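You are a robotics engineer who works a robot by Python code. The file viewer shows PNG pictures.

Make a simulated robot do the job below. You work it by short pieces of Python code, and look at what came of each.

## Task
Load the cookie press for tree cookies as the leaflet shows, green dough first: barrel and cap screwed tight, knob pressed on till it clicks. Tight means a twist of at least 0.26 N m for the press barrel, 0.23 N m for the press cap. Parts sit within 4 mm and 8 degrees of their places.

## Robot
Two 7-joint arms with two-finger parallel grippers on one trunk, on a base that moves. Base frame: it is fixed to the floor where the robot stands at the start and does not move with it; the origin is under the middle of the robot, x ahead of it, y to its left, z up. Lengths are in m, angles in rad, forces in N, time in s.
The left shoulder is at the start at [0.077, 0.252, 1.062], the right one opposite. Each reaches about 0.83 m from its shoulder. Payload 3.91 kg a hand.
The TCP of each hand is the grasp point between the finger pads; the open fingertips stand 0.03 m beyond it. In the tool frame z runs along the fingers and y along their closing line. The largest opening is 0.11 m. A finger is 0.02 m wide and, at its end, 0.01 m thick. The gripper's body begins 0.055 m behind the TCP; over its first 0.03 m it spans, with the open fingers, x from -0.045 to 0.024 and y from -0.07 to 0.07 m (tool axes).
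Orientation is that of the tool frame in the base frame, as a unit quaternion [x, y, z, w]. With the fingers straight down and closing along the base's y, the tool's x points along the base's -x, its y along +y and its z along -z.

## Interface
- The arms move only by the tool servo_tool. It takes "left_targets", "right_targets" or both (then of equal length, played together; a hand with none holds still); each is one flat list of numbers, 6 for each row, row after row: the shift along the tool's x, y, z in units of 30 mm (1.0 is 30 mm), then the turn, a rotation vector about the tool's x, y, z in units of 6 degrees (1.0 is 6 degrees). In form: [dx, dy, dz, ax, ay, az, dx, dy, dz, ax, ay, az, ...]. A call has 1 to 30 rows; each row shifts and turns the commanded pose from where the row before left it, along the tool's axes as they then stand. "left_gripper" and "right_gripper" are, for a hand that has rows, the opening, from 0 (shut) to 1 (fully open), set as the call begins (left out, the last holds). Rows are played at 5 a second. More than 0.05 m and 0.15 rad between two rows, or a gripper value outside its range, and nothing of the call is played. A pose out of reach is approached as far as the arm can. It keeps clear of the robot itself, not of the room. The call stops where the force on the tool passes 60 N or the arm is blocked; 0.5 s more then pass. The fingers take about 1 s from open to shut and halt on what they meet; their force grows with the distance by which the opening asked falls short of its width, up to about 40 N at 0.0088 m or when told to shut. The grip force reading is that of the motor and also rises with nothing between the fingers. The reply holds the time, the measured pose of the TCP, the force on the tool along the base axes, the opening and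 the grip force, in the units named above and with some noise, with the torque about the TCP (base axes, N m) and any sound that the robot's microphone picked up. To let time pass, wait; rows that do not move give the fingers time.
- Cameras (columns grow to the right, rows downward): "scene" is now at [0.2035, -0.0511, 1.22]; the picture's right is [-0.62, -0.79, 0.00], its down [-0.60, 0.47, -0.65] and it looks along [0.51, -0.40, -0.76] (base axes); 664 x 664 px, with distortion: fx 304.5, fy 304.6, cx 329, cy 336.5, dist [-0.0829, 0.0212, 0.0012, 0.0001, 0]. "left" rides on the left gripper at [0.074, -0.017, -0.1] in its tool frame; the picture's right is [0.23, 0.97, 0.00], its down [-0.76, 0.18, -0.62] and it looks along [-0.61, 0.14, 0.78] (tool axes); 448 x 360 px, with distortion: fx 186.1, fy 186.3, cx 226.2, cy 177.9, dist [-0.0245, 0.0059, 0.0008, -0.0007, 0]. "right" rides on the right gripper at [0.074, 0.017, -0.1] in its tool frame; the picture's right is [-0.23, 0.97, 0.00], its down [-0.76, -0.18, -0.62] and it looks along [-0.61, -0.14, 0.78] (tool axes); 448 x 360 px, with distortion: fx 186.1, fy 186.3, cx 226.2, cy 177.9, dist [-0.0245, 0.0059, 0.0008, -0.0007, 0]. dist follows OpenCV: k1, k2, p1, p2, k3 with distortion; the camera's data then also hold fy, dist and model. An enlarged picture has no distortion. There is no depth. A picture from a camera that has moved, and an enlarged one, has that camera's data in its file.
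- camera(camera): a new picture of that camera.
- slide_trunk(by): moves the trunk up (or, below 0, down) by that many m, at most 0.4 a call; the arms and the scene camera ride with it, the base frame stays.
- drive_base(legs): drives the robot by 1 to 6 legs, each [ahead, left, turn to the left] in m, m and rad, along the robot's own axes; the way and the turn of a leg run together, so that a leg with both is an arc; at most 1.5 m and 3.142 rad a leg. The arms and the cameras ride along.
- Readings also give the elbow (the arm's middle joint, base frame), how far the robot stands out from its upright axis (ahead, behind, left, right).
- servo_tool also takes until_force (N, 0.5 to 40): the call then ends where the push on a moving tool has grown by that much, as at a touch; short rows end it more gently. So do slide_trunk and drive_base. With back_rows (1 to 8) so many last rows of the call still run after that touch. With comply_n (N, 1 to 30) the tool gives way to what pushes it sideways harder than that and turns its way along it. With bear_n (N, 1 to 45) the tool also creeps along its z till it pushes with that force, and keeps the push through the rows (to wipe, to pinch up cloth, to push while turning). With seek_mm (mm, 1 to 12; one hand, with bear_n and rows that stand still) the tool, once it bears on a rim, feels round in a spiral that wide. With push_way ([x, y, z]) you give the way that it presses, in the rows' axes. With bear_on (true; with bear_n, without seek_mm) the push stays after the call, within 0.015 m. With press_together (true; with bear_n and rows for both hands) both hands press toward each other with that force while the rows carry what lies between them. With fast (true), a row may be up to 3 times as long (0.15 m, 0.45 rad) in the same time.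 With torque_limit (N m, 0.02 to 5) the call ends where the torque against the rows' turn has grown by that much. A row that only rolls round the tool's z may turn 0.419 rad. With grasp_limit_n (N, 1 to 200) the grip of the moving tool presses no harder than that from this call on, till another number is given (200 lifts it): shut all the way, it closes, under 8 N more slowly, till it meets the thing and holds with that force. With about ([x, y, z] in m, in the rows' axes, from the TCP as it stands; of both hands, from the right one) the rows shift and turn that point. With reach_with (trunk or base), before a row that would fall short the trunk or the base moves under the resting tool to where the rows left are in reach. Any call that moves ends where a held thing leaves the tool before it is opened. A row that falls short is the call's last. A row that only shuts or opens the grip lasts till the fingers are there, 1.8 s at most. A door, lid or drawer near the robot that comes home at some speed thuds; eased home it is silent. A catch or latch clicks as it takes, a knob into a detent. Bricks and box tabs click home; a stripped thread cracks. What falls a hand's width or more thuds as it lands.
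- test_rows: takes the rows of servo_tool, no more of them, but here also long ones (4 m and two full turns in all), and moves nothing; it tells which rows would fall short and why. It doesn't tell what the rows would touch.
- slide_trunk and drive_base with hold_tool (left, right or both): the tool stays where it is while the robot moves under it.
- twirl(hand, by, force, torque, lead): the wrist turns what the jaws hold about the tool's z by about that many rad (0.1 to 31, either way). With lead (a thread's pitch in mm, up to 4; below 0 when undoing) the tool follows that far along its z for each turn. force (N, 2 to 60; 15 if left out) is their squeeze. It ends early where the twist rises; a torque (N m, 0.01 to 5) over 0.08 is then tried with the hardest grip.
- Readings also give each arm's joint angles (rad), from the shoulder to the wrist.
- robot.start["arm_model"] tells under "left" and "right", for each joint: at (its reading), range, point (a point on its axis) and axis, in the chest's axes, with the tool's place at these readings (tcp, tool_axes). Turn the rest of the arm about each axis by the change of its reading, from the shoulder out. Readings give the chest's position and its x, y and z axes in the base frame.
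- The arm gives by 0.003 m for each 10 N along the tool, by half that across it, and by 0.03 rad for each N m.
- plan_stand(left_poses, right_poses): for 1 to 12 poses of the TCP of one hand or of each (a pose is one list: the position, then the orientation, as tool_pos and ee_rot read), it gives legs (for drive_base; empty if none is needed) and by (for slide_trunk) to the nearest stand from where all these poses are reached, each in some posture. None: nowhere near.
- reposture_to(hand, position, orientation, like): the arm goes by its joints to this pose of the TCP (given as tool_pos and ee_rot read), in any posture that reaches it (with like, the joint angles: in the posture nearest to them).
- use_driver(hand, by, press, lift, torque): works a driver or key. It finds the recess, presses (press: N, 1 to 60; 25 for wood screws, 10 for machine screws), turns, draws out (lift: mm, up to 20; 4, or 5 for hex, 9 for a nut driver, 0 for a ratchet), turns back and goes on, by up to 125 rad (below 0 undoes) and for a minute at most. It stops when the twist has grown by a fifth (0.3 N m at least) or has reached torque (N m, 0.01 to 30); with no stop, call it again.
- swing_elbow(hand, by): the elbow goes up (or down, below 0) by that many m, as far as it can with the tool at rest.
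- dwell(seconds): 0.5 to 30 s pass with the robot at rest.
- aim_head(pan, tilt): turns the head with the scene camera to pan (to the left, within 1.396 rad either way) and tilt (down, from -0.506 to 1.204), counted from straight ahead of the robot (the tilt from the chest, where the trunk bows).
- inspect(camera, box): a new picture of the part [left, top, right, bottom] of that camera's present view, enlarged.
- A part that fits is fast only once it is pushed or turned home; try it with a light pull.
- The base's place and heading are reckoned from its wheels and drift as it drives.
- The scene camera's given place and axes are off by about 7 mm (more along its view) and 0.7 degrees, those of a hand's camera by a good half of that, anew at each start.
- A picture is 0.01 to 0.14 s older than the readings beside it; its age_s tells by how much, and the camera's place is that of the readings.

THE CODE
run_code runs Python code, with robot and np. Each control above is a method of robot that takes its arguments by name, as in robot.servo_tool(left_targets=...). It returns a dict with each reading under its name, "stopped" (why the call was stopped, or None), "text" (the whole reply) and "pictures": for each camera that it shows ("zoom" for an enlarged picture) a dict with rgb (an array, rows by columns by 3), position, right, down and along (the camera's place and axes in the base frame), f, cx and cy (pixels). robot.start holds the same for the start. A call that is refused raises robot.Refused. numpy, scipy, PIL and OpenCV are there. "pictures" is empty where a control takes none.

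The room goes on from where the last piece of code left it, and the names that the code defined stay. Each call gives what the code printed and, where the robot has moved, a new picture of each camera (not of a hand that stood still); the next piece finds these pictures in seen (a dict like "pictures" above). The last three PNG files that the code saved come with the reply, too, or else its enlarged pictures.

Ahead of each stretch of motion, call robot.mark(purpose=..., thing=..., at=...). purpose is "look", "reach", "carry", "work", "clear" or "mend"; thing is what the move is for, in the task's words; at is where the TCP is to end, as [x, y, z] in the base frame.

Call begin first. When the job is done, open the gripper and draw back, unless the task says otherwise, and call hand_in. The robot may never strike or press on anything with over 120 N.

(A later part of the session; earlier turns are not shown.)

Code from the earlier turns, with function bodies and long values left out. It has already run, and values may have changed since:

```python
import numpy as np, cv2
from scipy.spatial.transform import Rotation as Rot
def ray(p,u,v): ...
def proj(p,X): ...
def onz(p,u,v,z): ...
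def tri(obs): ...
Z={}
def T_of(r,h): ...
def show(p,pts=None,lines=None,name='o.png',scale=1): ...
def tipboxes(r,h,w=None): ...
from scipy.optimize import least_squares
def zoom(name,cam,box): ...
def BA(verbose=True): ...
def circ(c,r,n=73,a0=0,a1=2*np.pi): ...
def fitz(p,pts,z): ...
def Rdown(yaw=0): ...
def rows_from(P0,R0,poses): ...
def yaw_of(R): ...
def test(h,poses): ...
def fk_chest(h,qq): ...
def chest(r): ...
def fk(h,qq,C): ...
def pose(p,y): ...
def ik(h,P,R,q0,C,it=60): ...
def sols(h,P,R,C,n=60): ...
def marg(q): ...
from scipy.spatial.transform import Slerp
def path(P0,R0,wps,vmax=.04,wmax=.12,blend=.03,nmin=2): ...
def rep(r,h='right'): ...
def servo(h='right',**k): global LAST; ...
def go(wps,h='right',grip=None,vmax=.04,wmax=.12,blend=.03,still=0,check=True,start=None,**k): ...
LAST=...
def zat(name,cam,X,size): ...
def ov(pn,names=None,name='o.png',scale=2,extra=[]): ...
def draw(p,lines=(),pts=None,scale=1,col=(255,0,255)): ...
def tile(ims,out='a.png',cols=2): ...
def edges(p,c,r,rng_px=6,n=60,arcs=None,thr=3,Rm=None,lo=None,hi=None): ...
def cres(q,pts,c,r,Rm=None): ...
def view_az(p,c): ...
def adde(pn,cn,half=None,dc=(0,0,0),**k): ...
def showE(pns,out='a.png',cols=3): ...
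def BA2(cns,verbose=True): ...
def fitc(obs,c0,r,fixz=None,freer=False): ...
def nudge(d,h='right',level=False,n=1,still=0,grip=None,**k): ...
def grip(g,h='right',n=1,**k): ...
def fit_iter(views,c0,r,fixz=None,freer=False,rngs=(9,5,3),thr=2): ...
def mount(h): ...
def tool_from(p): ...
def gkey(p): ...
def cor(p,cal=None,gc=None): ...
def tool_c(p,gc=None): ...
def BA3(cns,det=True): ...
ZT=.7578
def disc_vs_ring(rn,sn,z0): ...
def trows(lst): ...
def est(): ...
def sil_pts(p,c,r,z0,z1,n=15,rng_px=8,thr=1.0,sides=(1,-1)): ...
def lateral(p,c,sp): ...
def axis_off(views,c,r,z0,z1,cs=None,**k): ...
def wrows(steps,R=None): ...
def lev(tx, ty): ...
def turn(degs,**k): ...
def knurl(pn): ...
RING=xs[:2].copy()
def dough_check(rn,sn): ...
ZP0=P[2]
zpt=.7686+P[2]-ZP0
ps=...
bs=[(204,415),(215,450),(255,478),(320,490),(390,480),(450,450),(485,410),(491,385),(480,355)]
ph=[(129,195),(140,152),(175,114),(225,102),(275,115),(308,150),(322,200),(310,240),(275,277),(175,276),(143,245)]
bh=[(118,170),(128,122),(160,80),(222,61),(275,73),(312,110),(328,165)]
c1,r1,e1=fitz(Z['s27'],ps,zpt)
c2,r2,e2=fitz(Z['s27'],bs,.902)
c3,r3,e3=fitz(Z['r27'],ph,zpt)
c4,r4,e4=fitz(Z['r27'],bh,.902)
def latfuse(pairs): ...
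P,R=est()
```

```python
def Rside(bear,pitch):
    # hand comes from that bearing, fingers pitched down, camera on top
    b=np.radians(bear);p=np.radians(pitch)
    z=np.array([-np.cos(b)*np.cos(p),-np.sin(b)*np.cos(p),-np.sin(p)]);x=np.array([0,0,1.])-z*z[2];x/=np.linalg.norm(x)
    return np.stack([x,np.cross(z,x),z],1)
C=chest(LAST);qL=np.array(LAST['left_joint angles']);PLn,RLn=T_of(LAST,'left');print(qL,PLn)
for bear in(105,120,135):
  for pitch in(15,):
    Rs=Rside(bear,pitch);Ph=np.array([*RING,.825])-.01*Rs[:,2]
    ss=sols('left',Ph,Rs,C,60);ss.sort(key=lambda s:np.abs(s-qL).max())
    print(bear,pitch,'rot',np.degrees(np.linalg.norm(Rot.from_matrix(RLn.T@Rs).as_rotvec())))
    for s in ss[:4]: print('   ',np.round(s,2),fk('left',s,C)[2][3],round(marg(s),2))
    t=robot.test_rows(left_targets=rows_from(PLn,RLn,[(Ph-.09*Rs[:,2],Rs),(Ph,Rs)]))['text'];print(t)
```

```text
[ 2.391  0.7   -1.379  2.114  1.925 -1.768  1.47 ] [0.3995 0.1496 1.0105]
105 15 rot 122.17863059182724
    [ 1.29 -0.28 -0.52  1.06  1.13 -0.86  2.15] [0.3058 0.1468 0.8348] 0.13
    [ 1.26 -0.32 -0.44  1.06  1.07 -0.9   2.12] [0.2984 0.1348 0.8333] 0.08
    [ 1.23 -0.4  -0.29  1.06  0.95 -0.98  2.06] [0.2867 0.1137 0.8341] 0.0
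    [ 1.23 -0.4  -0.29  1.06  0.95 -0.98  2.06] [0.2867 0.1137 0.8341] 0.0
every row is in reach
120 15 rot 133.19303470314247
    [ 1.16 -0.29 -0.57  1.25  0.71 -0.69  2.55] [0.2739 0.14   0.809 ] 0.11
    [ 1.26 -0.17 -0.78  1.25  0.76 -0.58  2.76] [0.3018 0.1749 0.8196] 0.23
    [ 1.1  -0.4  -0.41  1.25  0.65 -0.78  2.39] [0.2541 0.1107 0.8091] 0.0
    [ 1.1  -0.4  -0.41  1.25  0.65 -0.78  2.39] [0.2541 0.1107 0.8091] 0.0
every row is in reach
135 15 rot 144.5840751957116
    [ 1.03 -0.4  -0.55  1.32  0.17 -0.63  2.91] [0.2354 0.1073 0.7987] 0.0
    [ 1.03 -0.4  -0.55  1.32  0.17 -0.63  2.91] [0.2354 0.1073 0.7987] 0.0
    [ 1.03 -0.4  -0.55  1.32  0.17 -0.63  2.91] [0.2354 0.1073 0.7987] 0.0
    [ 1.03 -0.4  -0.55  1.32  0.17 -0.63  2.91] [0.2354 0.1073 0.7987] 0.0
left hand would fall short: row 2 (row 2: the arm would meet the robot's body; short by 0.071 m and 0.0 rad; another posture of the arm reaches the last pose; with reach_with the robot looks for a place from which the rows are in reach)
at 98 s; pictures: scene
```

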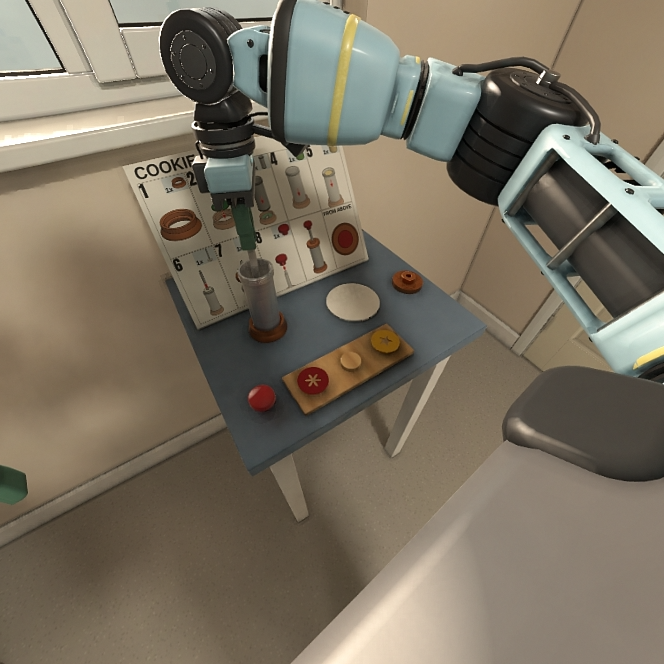

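```python
robot.mark(purpose='clear',thing='plunger',at=[*RING,1.045])
grip(.42)
P,R=est()
CAP=np.array([.5315,-.523])
robot.mark(purpose='reach',thing='press cap',at=[*CAP,.825])
go([([P[0],P[1],1.05],60),([.585,-.33,1.05],75),([*CAP,.90],100),([*CAP,.825],100)],start=(P,R),blend=.025,still=1)
P,R=est()
zat('r29','right',[*CAP,.775],130);zat('s29','scene',[*CAP,.78],70);zat('s29b','scene',[*RING,.94],110)
```

```text
t 98.7 stop None | P [ 0.6101 -0.209   0.9811] yaw 60.3 z [-0.0027  0.0007 -1.    ] | F [-0.4, 0.3, 0.3] T [-0.01, -0.02, -0.03] | w 0.0462 0.1 q [2.337, 0.541, -1.548, 1.297, 1.705, -1.738, -0.283]
   > right joints allow a turn about the tool's z of: [3.316, -2.618]
est [ 0.6087 -0.2073  0.98  ] [ 0.6101 -0.209   0.9811] [ 0.6103 -0.209   0.9794]
t 102.1 stop None | P [ 0.5303 -0.5217  0.8247] yaw 99.7 z [ 0.0005 -0.0056 -1.    ] | F [0.0, -0.8, 0.0] T [-0.01, -0.03, -0.01] | w 0.0462 0.0 q [2.073, 1.197, -1.627, 1.389, 1.564, -1.454, -1.548]
   > right joints allow a turn about the tool's z of: [4.538, -1.396]
est [ 0.5308 -0.5227  0.8253] [ 0.5303 -0.5217  0.8247] [ 0.5324 -0.5227  0.8247]
at 102 s; pictures: scene, right, 296_zoom.png, 298_zoom.png, 300_zoom.png
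```

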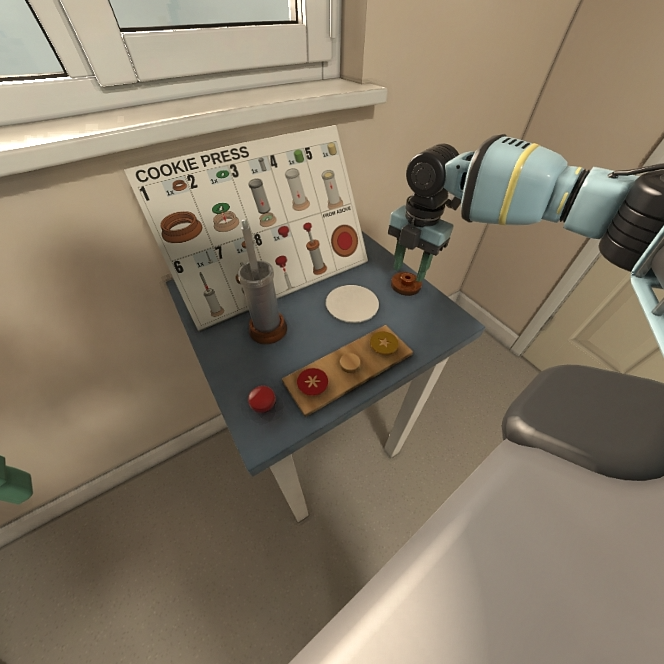

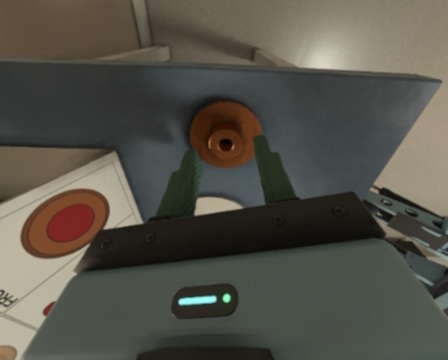

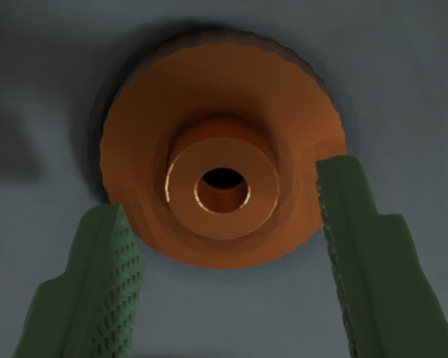

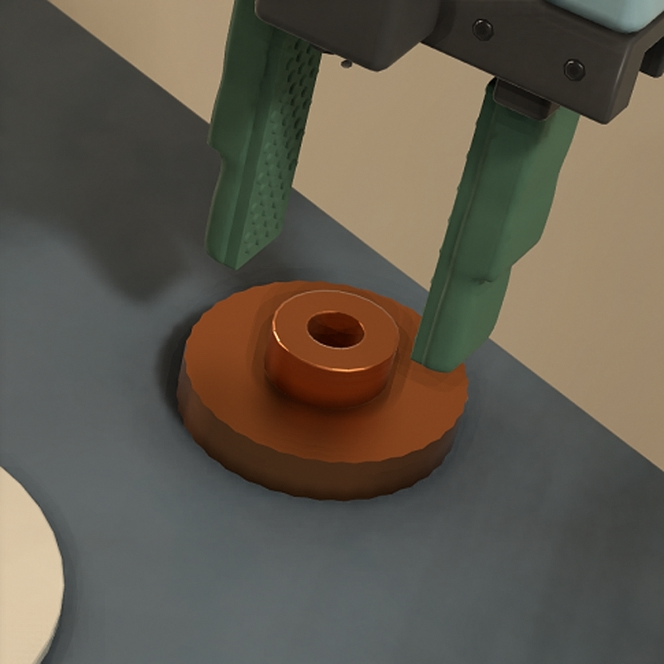

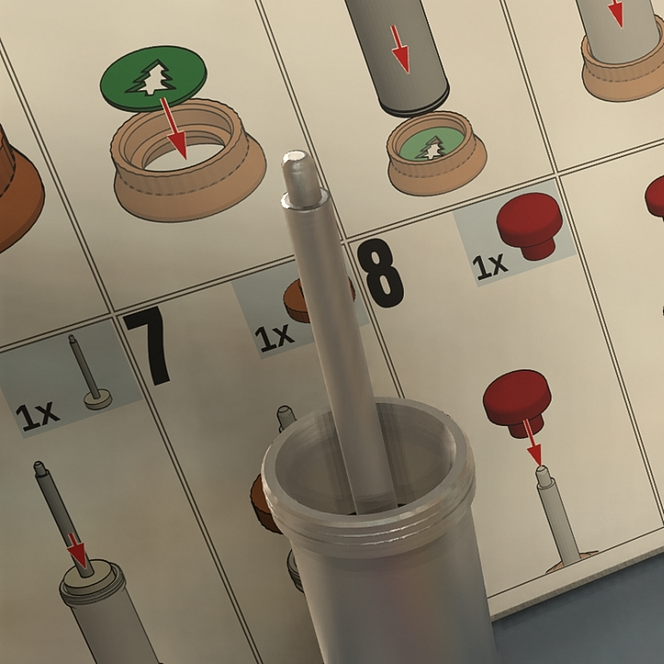

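```python
Pc,Rc=tool_c(Z['r29'])
X,e=tri([(cor(Z['r29']),222.5,189),(cor(Z['s29']),335.5,329)]);print('boss top',X,e,'tool',Rc.T@(X-Pc))
bh=[(167,190),(178,160),(200,143),(225,138),(255,147),(274,170),(278,195),(268,222),(245,236),(220,239),(192,231),(174,212)]
bs=[(272,326),(285,303),(310,291),(340,290),(375,300),(396,320),(398,337),(380,361),(345,370),(310,366),(282,350)]
ch=[(103,145),(120,95),(160,56),(215,42),(270,52),(320,90),(345,145),(310,236),(270,262),(222,269),(175,262),(150,245)]
cs=[(185,355),(200,317),(240,292),(280,282),(400,303),(468,395),(450,435),(400,459),(340,463),(280,452),(225,425),(195,390)]
cb=[(178,403),(192,435),(225,468),(280,492),(340,500),(400,490),(440,467)]
for z in(.781,.783,.785): print(z,fitz(Z['r29'],bh,z)[:2],fitz(Z['s29'],bs,z)[:2])
for z in(.770,.772,.774): print(z,fitz(Z['r29'],ch,z)[:2],fitz(Z['s29'],cs,z)[:2])
print(fitz(Z['s29'],cb,ZT))
q=cor(Z['s29b'])
def on_axis(q,u,v,c):
    o,d=ray(q,u,v);t=((np.array(c)-o[:2])@d[:2])/(d[:2]@d[:2]);return o+t*d
print('tip',on_axis(q,294,155,RING),'shoulder',on_axis(q,305,199,RING))
print(fitz(Z['s29b'],[(276,470),(290,437),(320,416),(385,403),(430,412),(455,440),(440,480),(400,506),(350,515),(300,503)],.902))
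```

```text
boss top [ 0.5318 -0.524   0.7826] [0.0002209743058942532, 0.00022097430589412083] tool [ 0.0012 -0.0007  0.0428]
0.781 (array([ 0.5315, -0.5225,  0.781 ]), np.float64(0.014897275778570212)) (array([ 0.5331, -0.5256,  0.781 ]), np.float64(0.015240959231670894))
0.783 (array([ 0.5314, -0.5235,  0.783 ]), np.float64(0.01469912830025173)) (array([ 0.5316, -0.5234,  0.783 ]), np.float64(0.015170304116900074))
0.785 (array([ 0.5313, -0.5246,  0.785 ]), np.float64(0.014500980821882243)) (array([ 0.5302, -0.5212,  0.785 ]), np.float64(0.015099649002135392))
0.77 (array([ 0.5316, -0.5234,  0.77  ]), np.float64(0.03387356642810069)) (array([ 0.5318, -0.5245,  0.77  ]), np.float64(0.03408477028388522))
0.772 (array([ 0.5315, -0.5244,  0.772 ]), np.float64(0.03345372998082212)) (array([ 0.5304, -0.5224,  0.772 ]), np.float64(0.03393068642023605))
0.774 (array([ 0.5315, -0.5254,  0.774 ]), np.float64(0.03303389353354075)) (array([ 0.529 , -0.5203,  0.774 ]), np.float64(0.03377660255658649))
(array([ 0.5324, -0.5251,  0.7578]), np.float64(0.034062489762417526), np.float64(0.0003067344437708147))
tip [ 0.6105 -0.2089  0.9924] shoulder [ 0.6104 -0.2091  0.9809]
(array([ 0.6107, -0.21  ,  0.902 ]), np.float64(0.024832284777554246), np.float64(0.0007013592641382307))
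at 102 s; pictures: none, as the robot has not moved
```

```python
RING=np.array([.6103,-.2096])
Rs=Rside(105,15);Ph=np.array([*RING,.825])-.012*Rs[:,2]
PLn,RLn=T_of(LAST,'left')
RLn=Rdown(0)
sl=Slerp([0,1],Rot.from_matrix([RLn,Rs]))
robot.mark(purpose='reach',thing='press barrel',at=[float(v) for v in Ph])
go([([.52,.02,.915],sl(.62).as_matrix()),(Ph-.10*Rs[:,2],Rs),(Ph,Rs)],h='left',start=(PLn,RLn),vmax=.03,wmax=.125,blend=.03,still=1,grip=.8)
print(LAST['left_elbow'],Ph)
zat('l30','left',[*RING,.83],220);zat('s30','scene',[*RING,.86],170)
```

```text
t 106.9 stop None | P [ 0.6079 -0.1986  0.827 ] yaw 105.0 z [ 0.2485 -0.9324 -0.2623] | F [0.1, -0.6, -0.3] T [0.0, 0.0, -0.01] | w 0.088 0.0 q [1.618, -0.009, -1.286, 1.042, 1.918, -0.391, 2.162]
   > left joints allow a turn about the tool's z of: [5.236, -1.396]
[0.3704, 0.2196, 0.9049] [ 0.6073 -0.1984  0.8281]
at 107 s; pictures: scene, left, 305_zoom.png, 307_zoom.png
```

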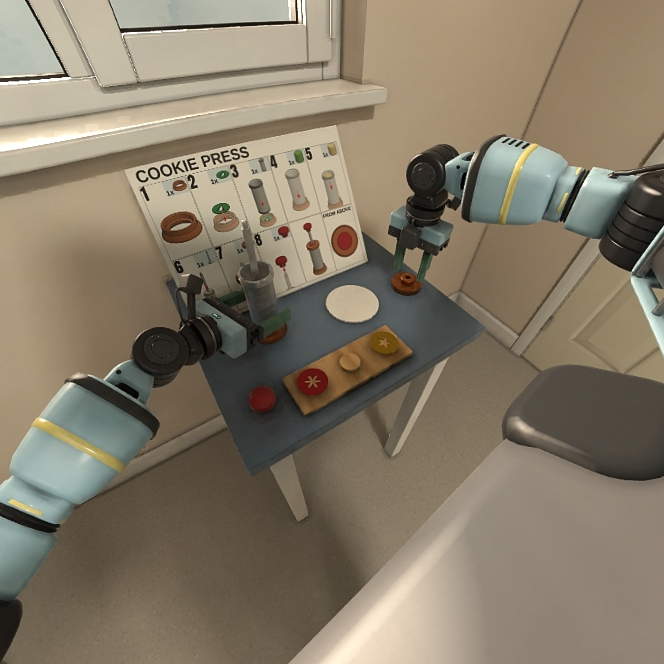

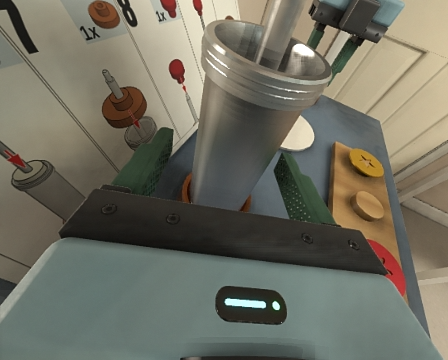

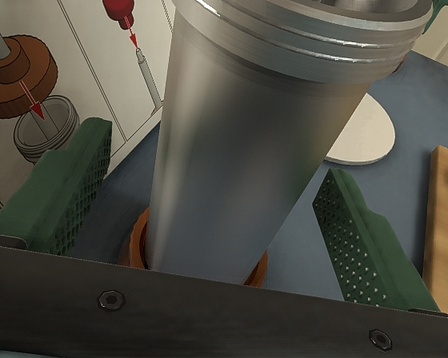

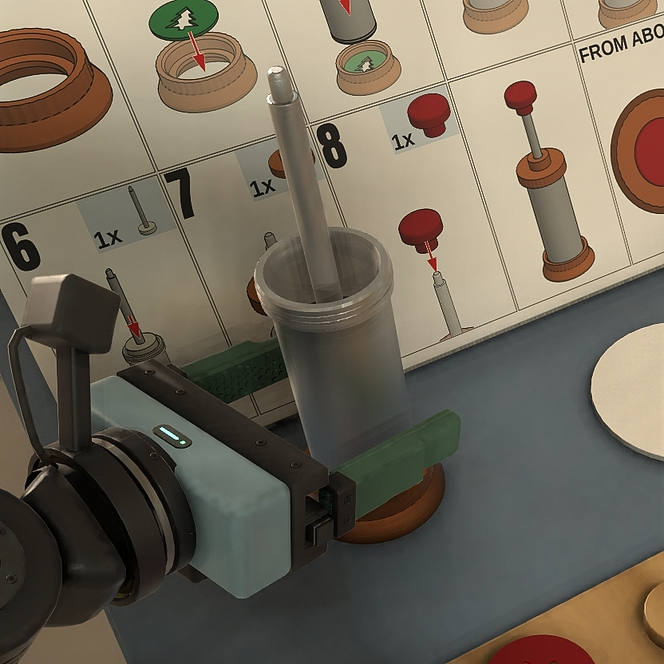

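```python
Pl,Rl=tool_c(Z['l30']);print(Pl,Rl[:,1])
off,sps=axis_off(['l30'],RING,.026,.815,.86,rng_px=10)
sp=sil_pts(Z['l30'],RING,.026,.815,.86,rng_px=10);res,n=lateral(Z['l30'],RING,sp);lat=(np.median(res[1][:,1])+np.median(res[-1][:,1]))/2
cb_=np.r_[RING+lat*n,.825];print('barrel in tool',Rl.T@(cb_-Pl))
tile([draw(Z['l30'],[],sps[0],2)])
```

```text
[ 0.6069 -0.1981  0.8276] [-0.9651 -0.2617  0.003 ]
l30 n [0.9982 0.0594] lat -0.44 rad 25.65 sd 0.02 1.21
barrel in tool [0.0006 0.0001 0.0122]
at 107 s; pictures: a.png
```

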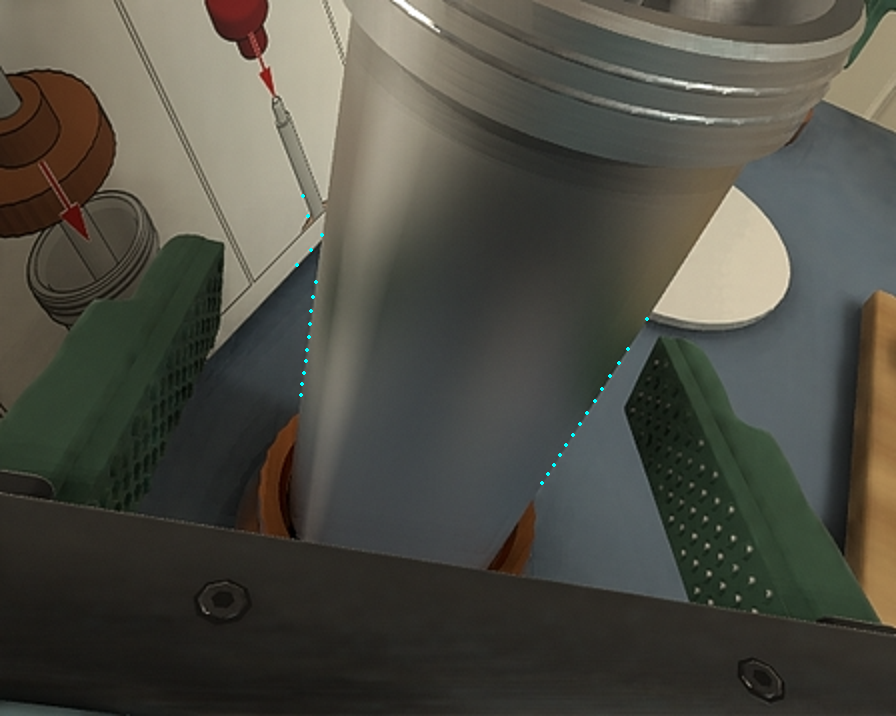

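```python
grip(0,h='left',grasp_limit_n=200)
robot.mark(purpose='reach',thing='press cap',at=[*CAP,.804])
servo(right_targets=trows([[.0012,-.0006,.009],[0,0,.009],[0,0,.0034],[0,0,0]]),right_gripper=.36)
P,R=est()
zat('r31','right',[*CAP,.78],110);zat('s31','scene',[*CAP,.78],70);zat('s31b','scene',[*RING,.94],110)
Pc,Rc=tool_c(Z['r31'])
xh,m,oh=fit_iter([('r31',[(0,360)])],Pc+Rc@[0,0,.0214],.0068,fixz=Pc[2]-.0214,rngs=(9,4,3));print('hole',xh,m,Rc.T@(xh[:3]-Pc))
tile([draw(Z['r31'],[circ(xh[:3],.0068),circ(xh[:3],.0149),circ(xh[:3]-[0,0,.012],.034)],oh[0][1],2),draw(Z['s31'],tipboxes(LAST,'right'),None,1.08)])
```

```text
t 108.0 stop None | P [ 0.6077 -0.1987  0.8272] yaw 105.0 z [ 0.25   -0.9324 -0.2611] | F [0.3, -0.7, -0.9] T [0.05, -0.11, 0.0] | w 0.0512 39.8 q [1.632, -0.005, -1.312, 1.044, 1.953, -0.377, 2.152]
   > left joints allow a turn about the tool's z of: [5.236, -1.396]
t 109.0 stop None | P [ 0.5342 -0.5249  0.8024] yaw 99.7 z [ 0.0005 -0.0056 -1.    ] | F [-0.5, 0.5, 1.4] T [-0.01, 0.0, -0.03] | w 0.0394 0.1 q [2.028, 1.183, -1.63, 1.361, 1.56, -1.405, -1.559]
   > right joints allow a turn about the tool's z of: [4.538, -1.396]
est [ 0.531  -0.5247  0.8043] [ 0.5342 -0.5249  0.8024] [ 0.5345 -0.5246  0.8034]
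hole [ 0.53   -0.5235  0.7829  0.0068] 0.0969657099361274 [-0.0015  0.0009  0.0214]
at 109 s; pictures: scene, right, left, a.png
```

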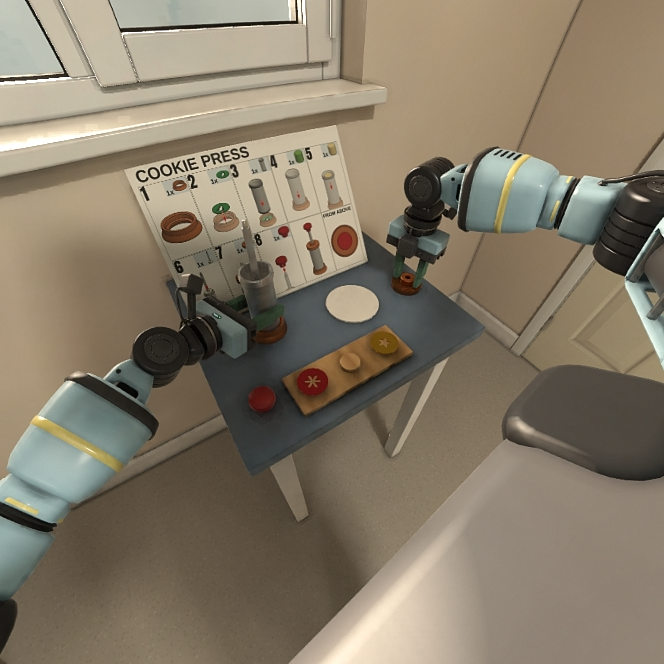

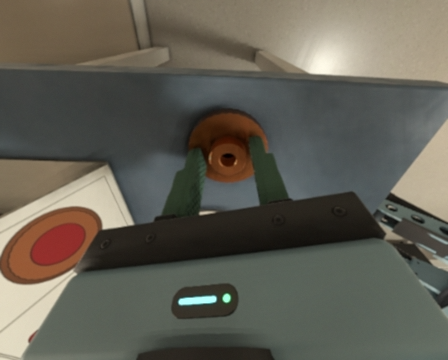

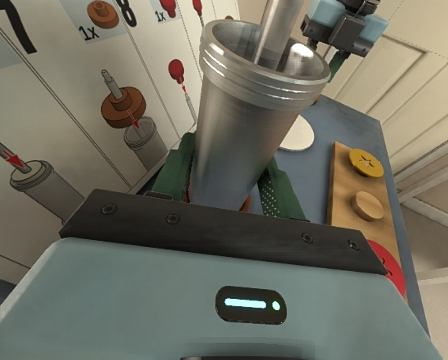

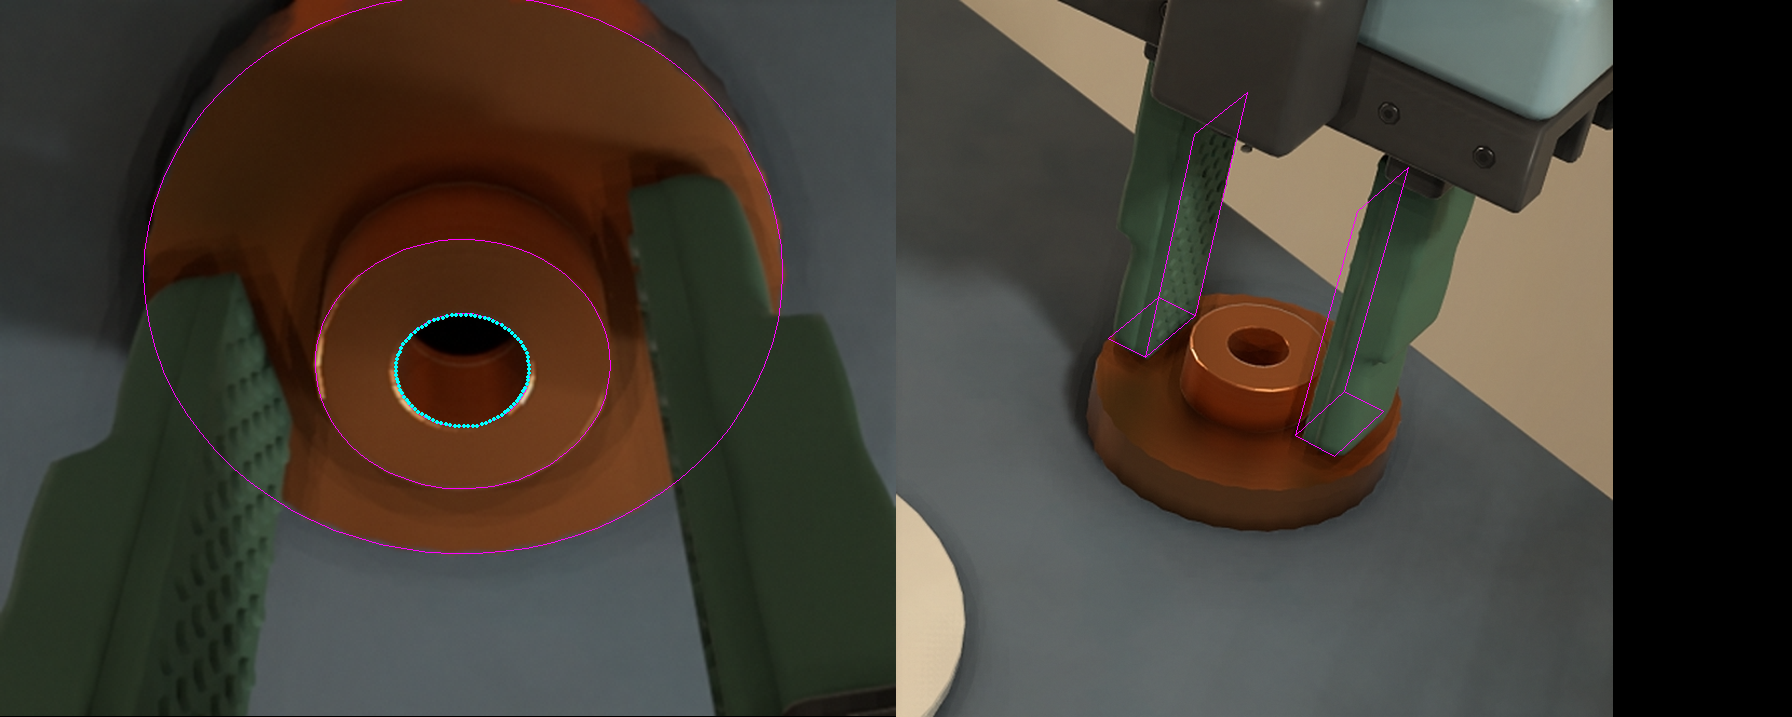

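```python
servo(right_targets=trows([[-.0012,.0008,0]]),right_gripper=.31)
grip(0,grasp_limit_n=200)
P,R=est();ZC0=P[2]
zat('r32','right',[*CAP,.78],110)
Pc,Rc=tool_c(Z['r32'])
xh,m,oh=fit_iter([('r32',[(0,360)])],Pc+Rc@[0,0,.021],.0068,fixz=Pc[2]-.021,rngs=(9,4,3));print('hole',xh,m,Rc.T@(xh[:3]-Pc))
q=cor(Z['s31b']);tile([draw(Z['s31b'],[circ([*RING,.902],.025),circ([*RING,.981],.006)],None,1)])
```

```text
t 109.7 stop None | P [ 0.5319 -0.5234  0.8031] yaw 99.7 z [ 0.0033 -0.0054 -1.    ] | F [0.5, 0.1, -0.5] T [0.02, 0.0, -0.01] | w 0.0345 0.1 q [2.026, 1.189, -1.628, 1.374, 1.559, -1.405, -1.553]
   > right joints allow a turn about the tool's z of: [4.538, -1.396]
t 110.3 stop None | P [ 0.5318 -0.5235  0.8033] yaw 99.7 z [ 0.0002 -0.0028 -1.    ] | F [-0.7, -0.5, 0.4] T [0.03, -0.01, 0.02] | w 0.0272 39.7 q [2.028, 1.189, -1.628, 1.372, 1.559, -1.407, -1.553]
   > right joints allow a turn about the tool's z of: [4.538, -1.396]
est [ 0.5318 -0.5226  0.8041] [ 0.5318 -0.5235  0.8033] [ 0.5325 -0.5239  0.8042]
hole [ 0.5321 -0.5224  0.7831  0.0068] 0.1398234810504706 [-0.0003 -0.0003  0.021 ]
at 110 s; pictures: scene, right, a.png
```

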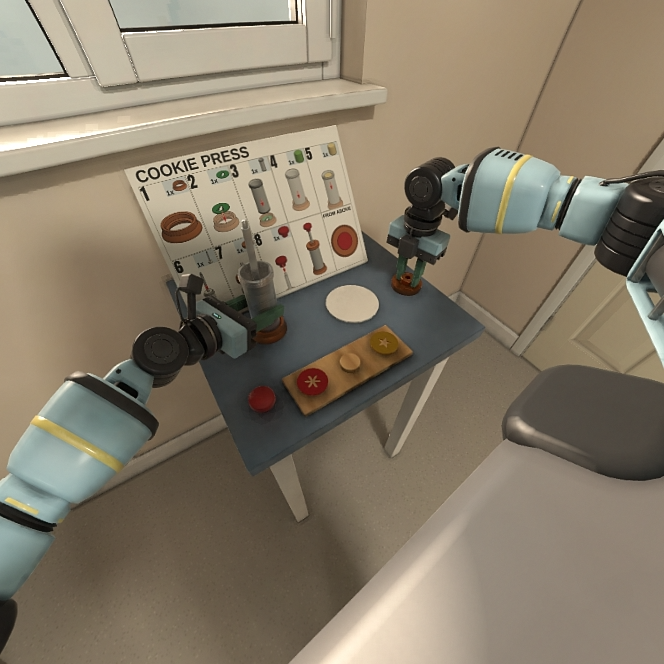

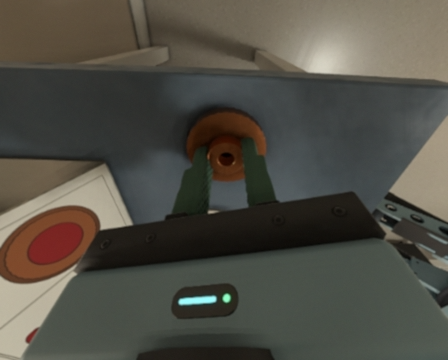

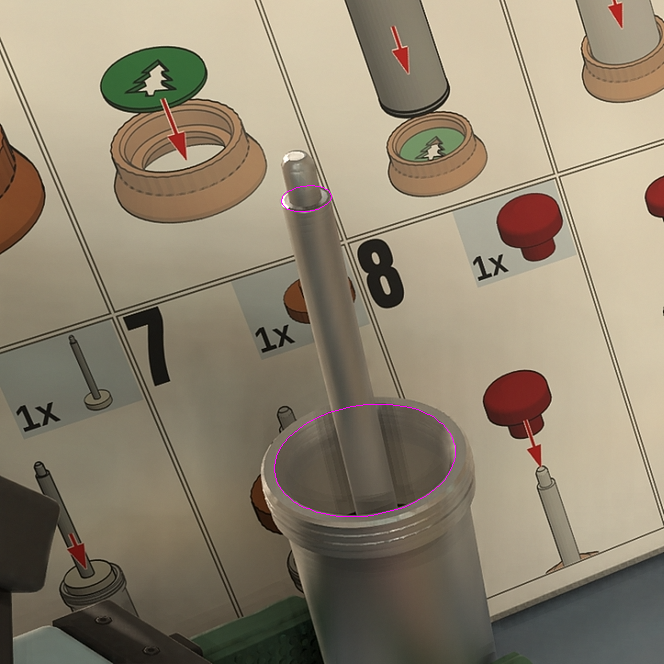

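```python
robot.mark(purpose='carry',thing='press cap',at=[*RING,1.043])
go([([P[0],P[1],.88],100),([.575,-.37,1.058],100),([*RING,1.058],100),([*RING,1.043],100)],start=(P,R),vmax=.035,blend=.04,still=2)
P,R=est()
zat('r33','right',[*RING,.98],150);zat('s33','scene',[*RING,.98],100)
```

```text
t 114.0 stop None | P [ 0.6083 -0.2092  1.0431] yaw 100.1 z [-0.0044  0.001  -1.    ] | F [0.1, -0.1, -0.2] T [0.0, 0.02, -0.01] | w 0.0272 40.1 q [2.445, 0.503, -1.566, 1.208, 1.777, -1.81, -1.018]
   > right joints allow a turn about the tool's z of: [4.014, -1.92]
est [ 0.6077 -0.2082  1.0441] [ 0.6083 -0.2092  1.0431] [ 0.6097 -0.2094  1.0433]
at 114 s; pictures: scene, right, 329_zoom.png, 331_zoom.png
```

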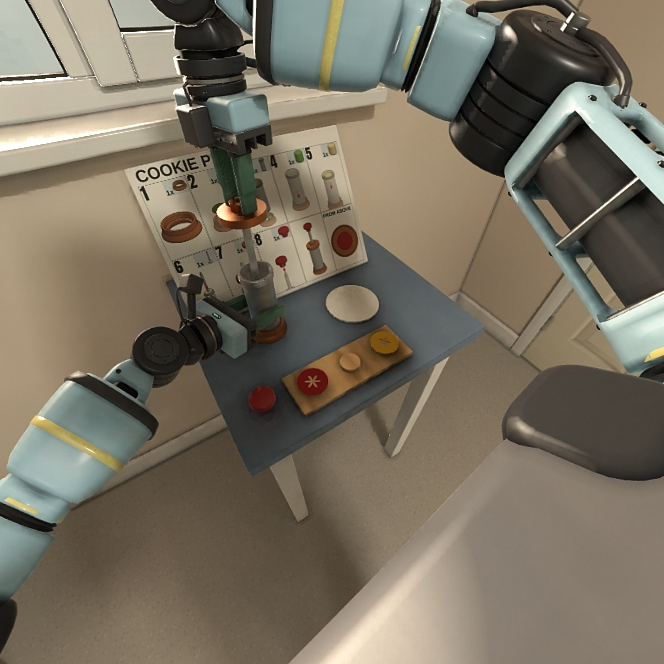

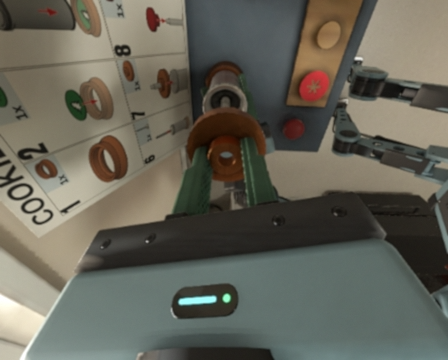

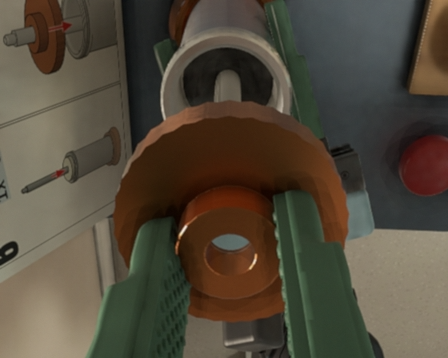

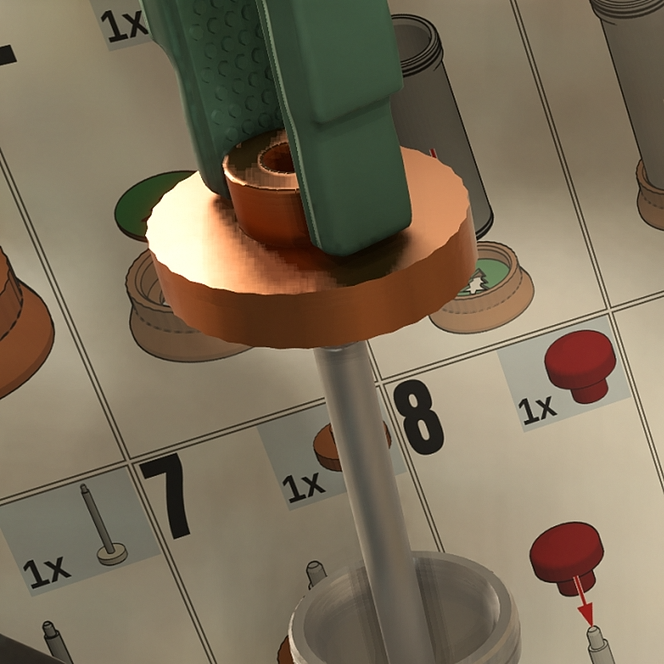

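```python
zc=.7705+P[2]-ZC0
cs=[(147,232),(160,198),(195,173),(405,147),(440,161),(466,188),(470,215),(450,243),(400,273),(330,289),(260,293),(200,284),(160,260)]
c1,r1,e1=fitz(Z['s33'],cs,zc);print('cap scene',c1,r1,e1)
print('rod scene:');axis_off(['s33'],RING,.006,.93,.975,rng_px=10,cs=[c1])
print('rod scene vs RING');axis_off(['s31b'],RING,.006,.935,.975,rng_px=10)
Pc,Rc=tool_c(Z['r33'])
xb,m,ob=fit_iter([('r33',[(-110,110)])],[*RING,.902],.0285,fixz=.902+Pc[2]-P[2],rngs=(7,4,3));print('barrel top in hand cam',xb,m,'minus tool',xb[:2]-Pc[:2],'tool frame',Rc.T@(xb[:3]-Pc))
zoom('l33','left',[230,0,340,88])
print('rod left cam');sp=axis_off(['l33'],RING,.006,.905,.925,rng_px=14)[1][0]
zoom('l33b','left',[190,0,345,125])
xb2,m,ob2=fit_iter([('l33b',[(70,150),(210,290)])],[*RING,.902],.0285,fixz=.902,rngs=(7,4,3));print('barrel top left cam',xb2,m)
tile([draw(Z['r33'],[circ(xb[:3],.0285)],ob[0][1],1.5),draw(Z['s33'],[circ(c1,r1)],cs,1),draw(Z['l33'],[],sp,1.5),draw(Z['l33b'],[circ(xb2[:3],.0285),circ([*RING,.902],.025)],ob2[0][1],1.5)])
```

```text
cap scene [ 0.6095 -0.2094  1.0101] 0.03388610236861707 0.0008179722289280572
rod scene:
s33 n [0.3646 0.9312] lat -0.08 rad 6.38 sd 0.80 0.54
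rod scene vs RING
s31b n [0.3644 0.9313] lat -0.41 rad 6.16 sd 0.88 0.31
barrel top in hand cam [ 0.61   -0.2117  0.9026  0.0285] 0.18512509496539217 minus tool [ 0.0022 -0.0035] tool frame [ 0.004  -0.0019  0.1415]
rod left cam
l33 n [0.9981 0.0616] lat 0.12 rad 6.36 sd 0.02 0.55
barrel top left cam [ 0.6111 -0.2113  0.902   0.0285] 0.12178470332612182
at 114 s; pictures: a.png
```

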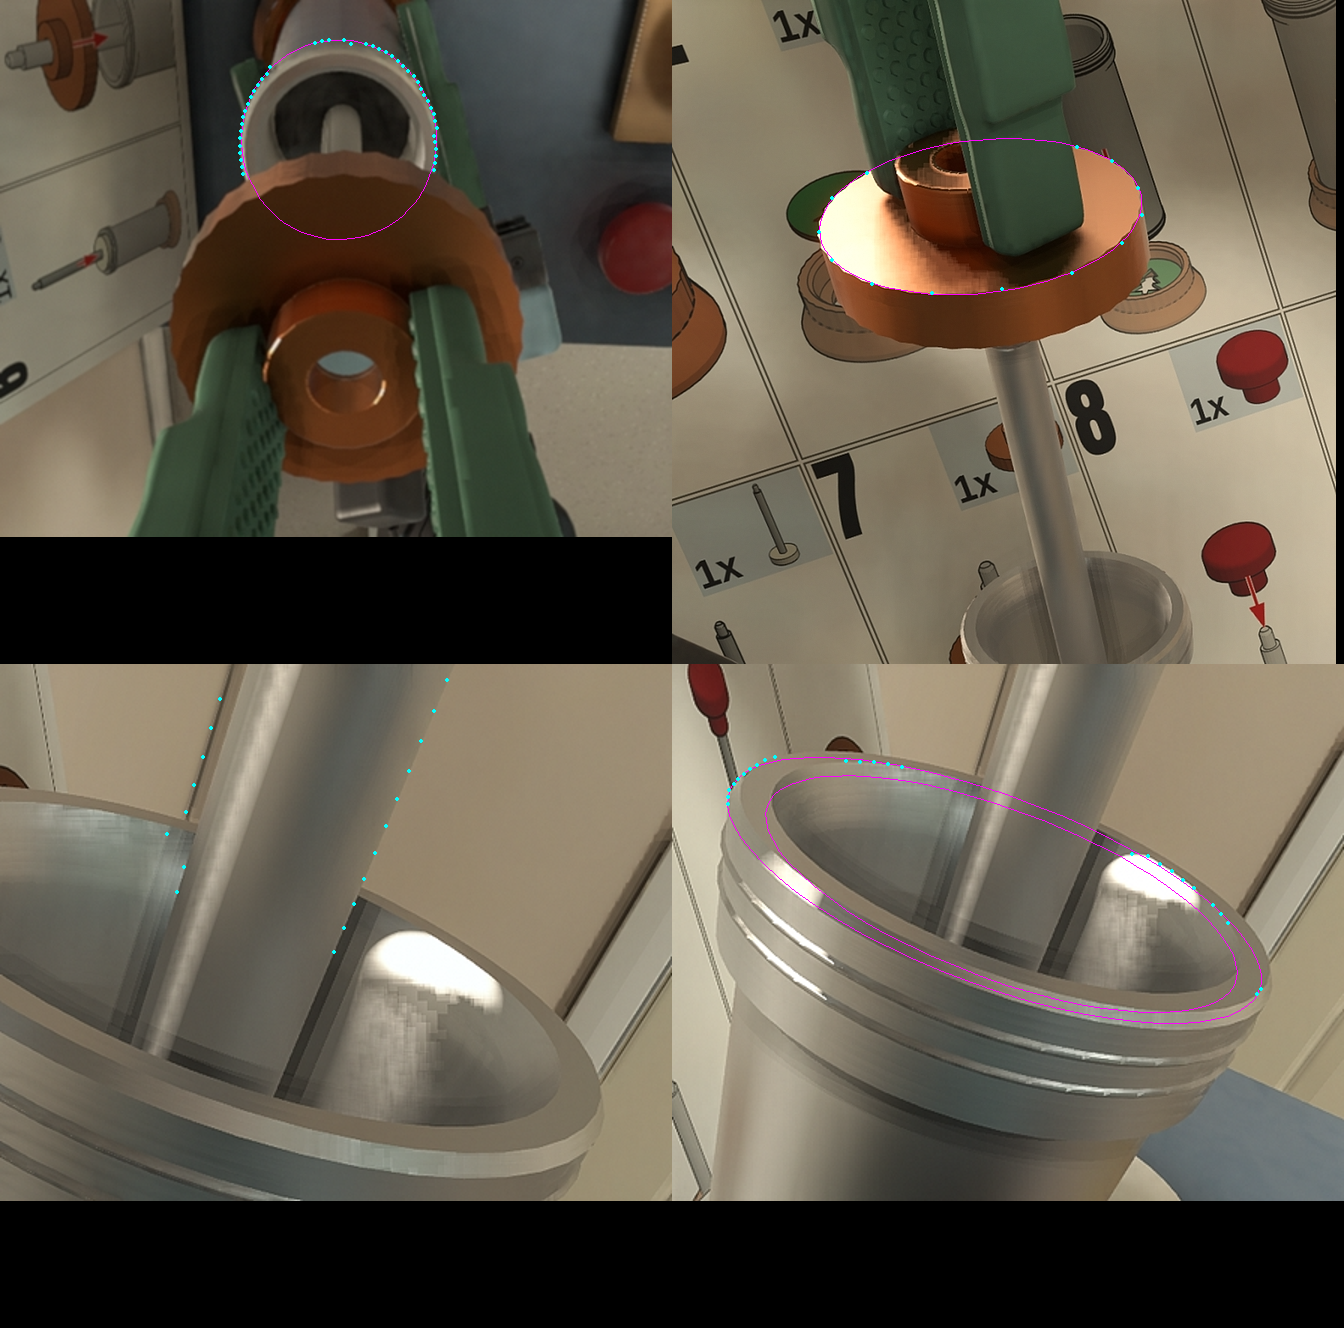

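```python
robot.mark(purpose='carry',thing='press cap',at=[*RING,.944])
r=servo(right_targets=wrows([[.0016,-.0006,-.003,*lev(-.003,0)]]+[[0,0,-.005]]*18+[[0,0,-.003]]*3+[[0,0,-.002]]),until_force=4)
P,R=est();print('cap bottom',ZT+P[2]-ZC0, LAST['left_wrist_force'],LAST['left_torque'])
zat('r34','right',[*RING,.93],170);zat('s34','scene',[*RING,.95],110);zoom('l34','left',[170,0,370,160])
```

```text
t 119.1 stop stopped in row 23 (right hand): the force on the tool changed by as much as was asked; the commanded pose now lies on the row's line, as far along as the tool got | P [ 0.6111 -0.2106  0.9446] yaw 100.1 z [-0.0018  0.0041 -1.    ] | F [0.4, 0.7, 0.3] T [0.03, -0.02, -0.03] | w 0.0272 40.3 q [2.279, 0.56, -1.599, 1.33, 1.684, -1.648, -0.976]
   > right joints allow a turn about the tool's z of: [4.014, -1.92]
   > stopped in row 23 (right hand): the force on the tool changed by as much as was asked; the commanded pose now lies on the row's line, as far along as the tool got
est [ 0.6103 -0.2105  0.9469] [ 0.6111 -0.2106  0.9446] [ 0.6114 -0.21    0.9437]
cap bottom 0.8989812020051899 [0.4, -0.3, -0.7] [-0.04, -0.07, 0.07]
at 119 s; pictures: scene, right, 338_zoom.png, 340_zoom.png, 341_zoom.png
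```

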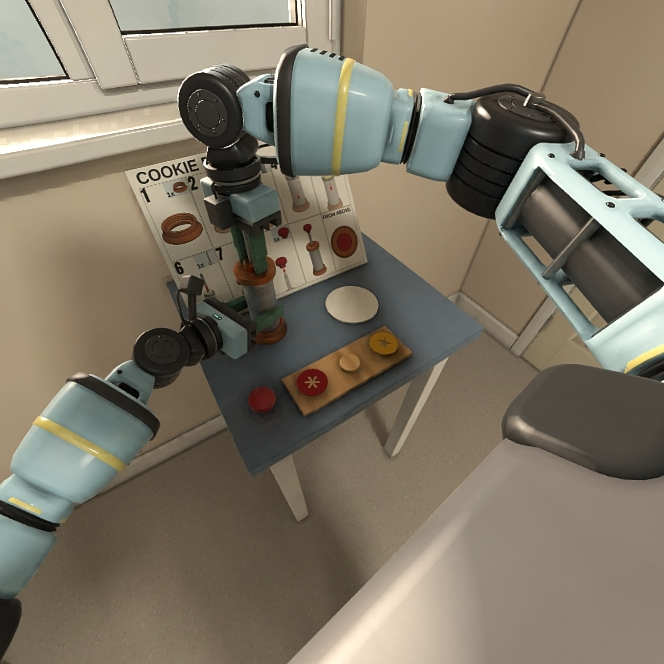

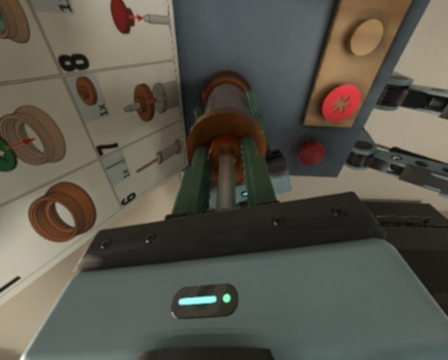

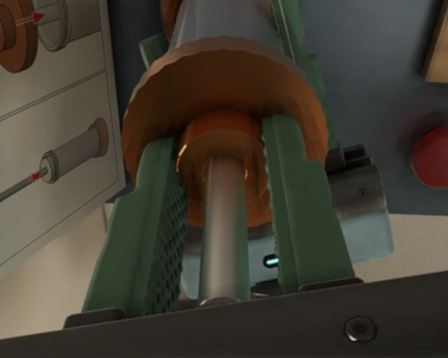

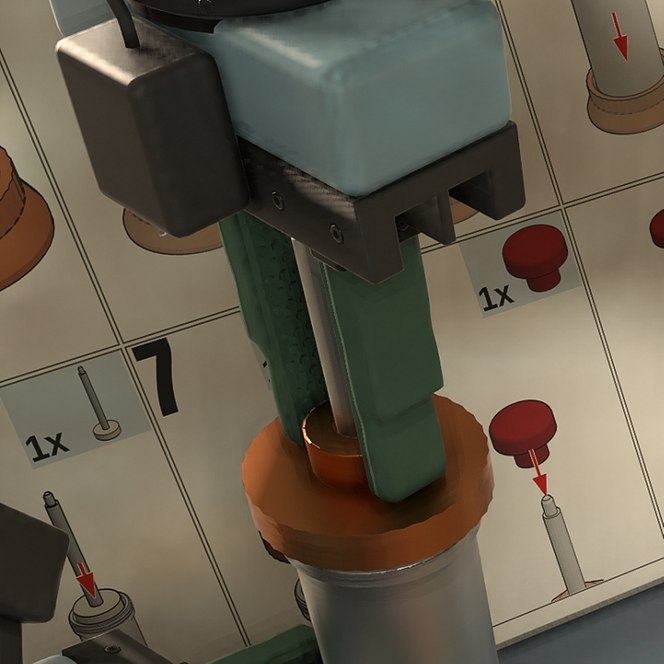

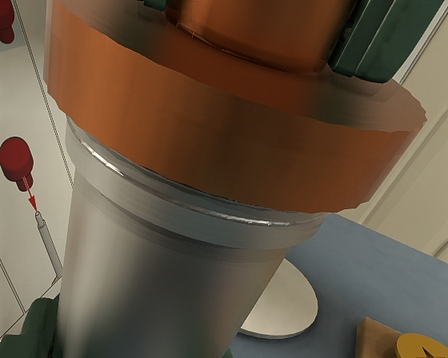

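```python
robot.mark(purpose='work',thing='press cap',at=[*RING,.942])
def capz(name):
    zoom(name,'left',[170,0,370,160]);p=Z[name]
    best=fit_iter([(name,[(-65,65)])],[*RING,CZ[-1]],.034,rngs=(14,7,4),thr=1.2)
    x=best[0]
    e=best[2][0][1];q=cor(p)
    f=lambda z:cres(q,e,[RING[0],RING[1],z[0]],.034)/.0002
    z=least_squares(f,[x[2]],x_scale=.001,loss='cauchy').x[0];print('cap lower edge z %.4f'%z,x);CZ.append(z)
    return draw(p,[circ([*RING,z],.034)],e,1.5)
CZ=[.899];i0=capz('l34')
P,R=turn([0,6]+[15]*14+[6],bear_n=6,torque_limit=.15);print(LAST['left_wrist_force'],LAST['left_torque'])
i1=capz('l35');tile([i0,i1])
```

```text
cap lower edge z 0.8991 [ 0.6138 -0.2052  0.9015  0.034 ]
t 122.9 stop None | P [ 0.6116 -0.2097  0.9425] yaw -121.8 z [-0.0037  0.0025 -1.    ] | F [-2.6, 1.2, 2.3] T [-0.03, 0.11, 0.03] | w 0.0272 39.6 q [2.208, 0.557, -1.484, 1.326, 1.607, -1.712, 2.901]
   > right joints allow a turn about the tool's z of: [0.0, -5.76]
est [ 0.6099 -0.2107  0.9439] [ 0.6116 -0.2097  0.9425] [ 0.6117 -0.2106  0.9424]
[3.0, -0.5, 0.1] [0.0, 0.03, -0.04]
cap lower edge z 0.9004 [ 0.6111 -0.2123  0.8988  0.034 ]
at 123 s; pictures: scene, right, a.png
```

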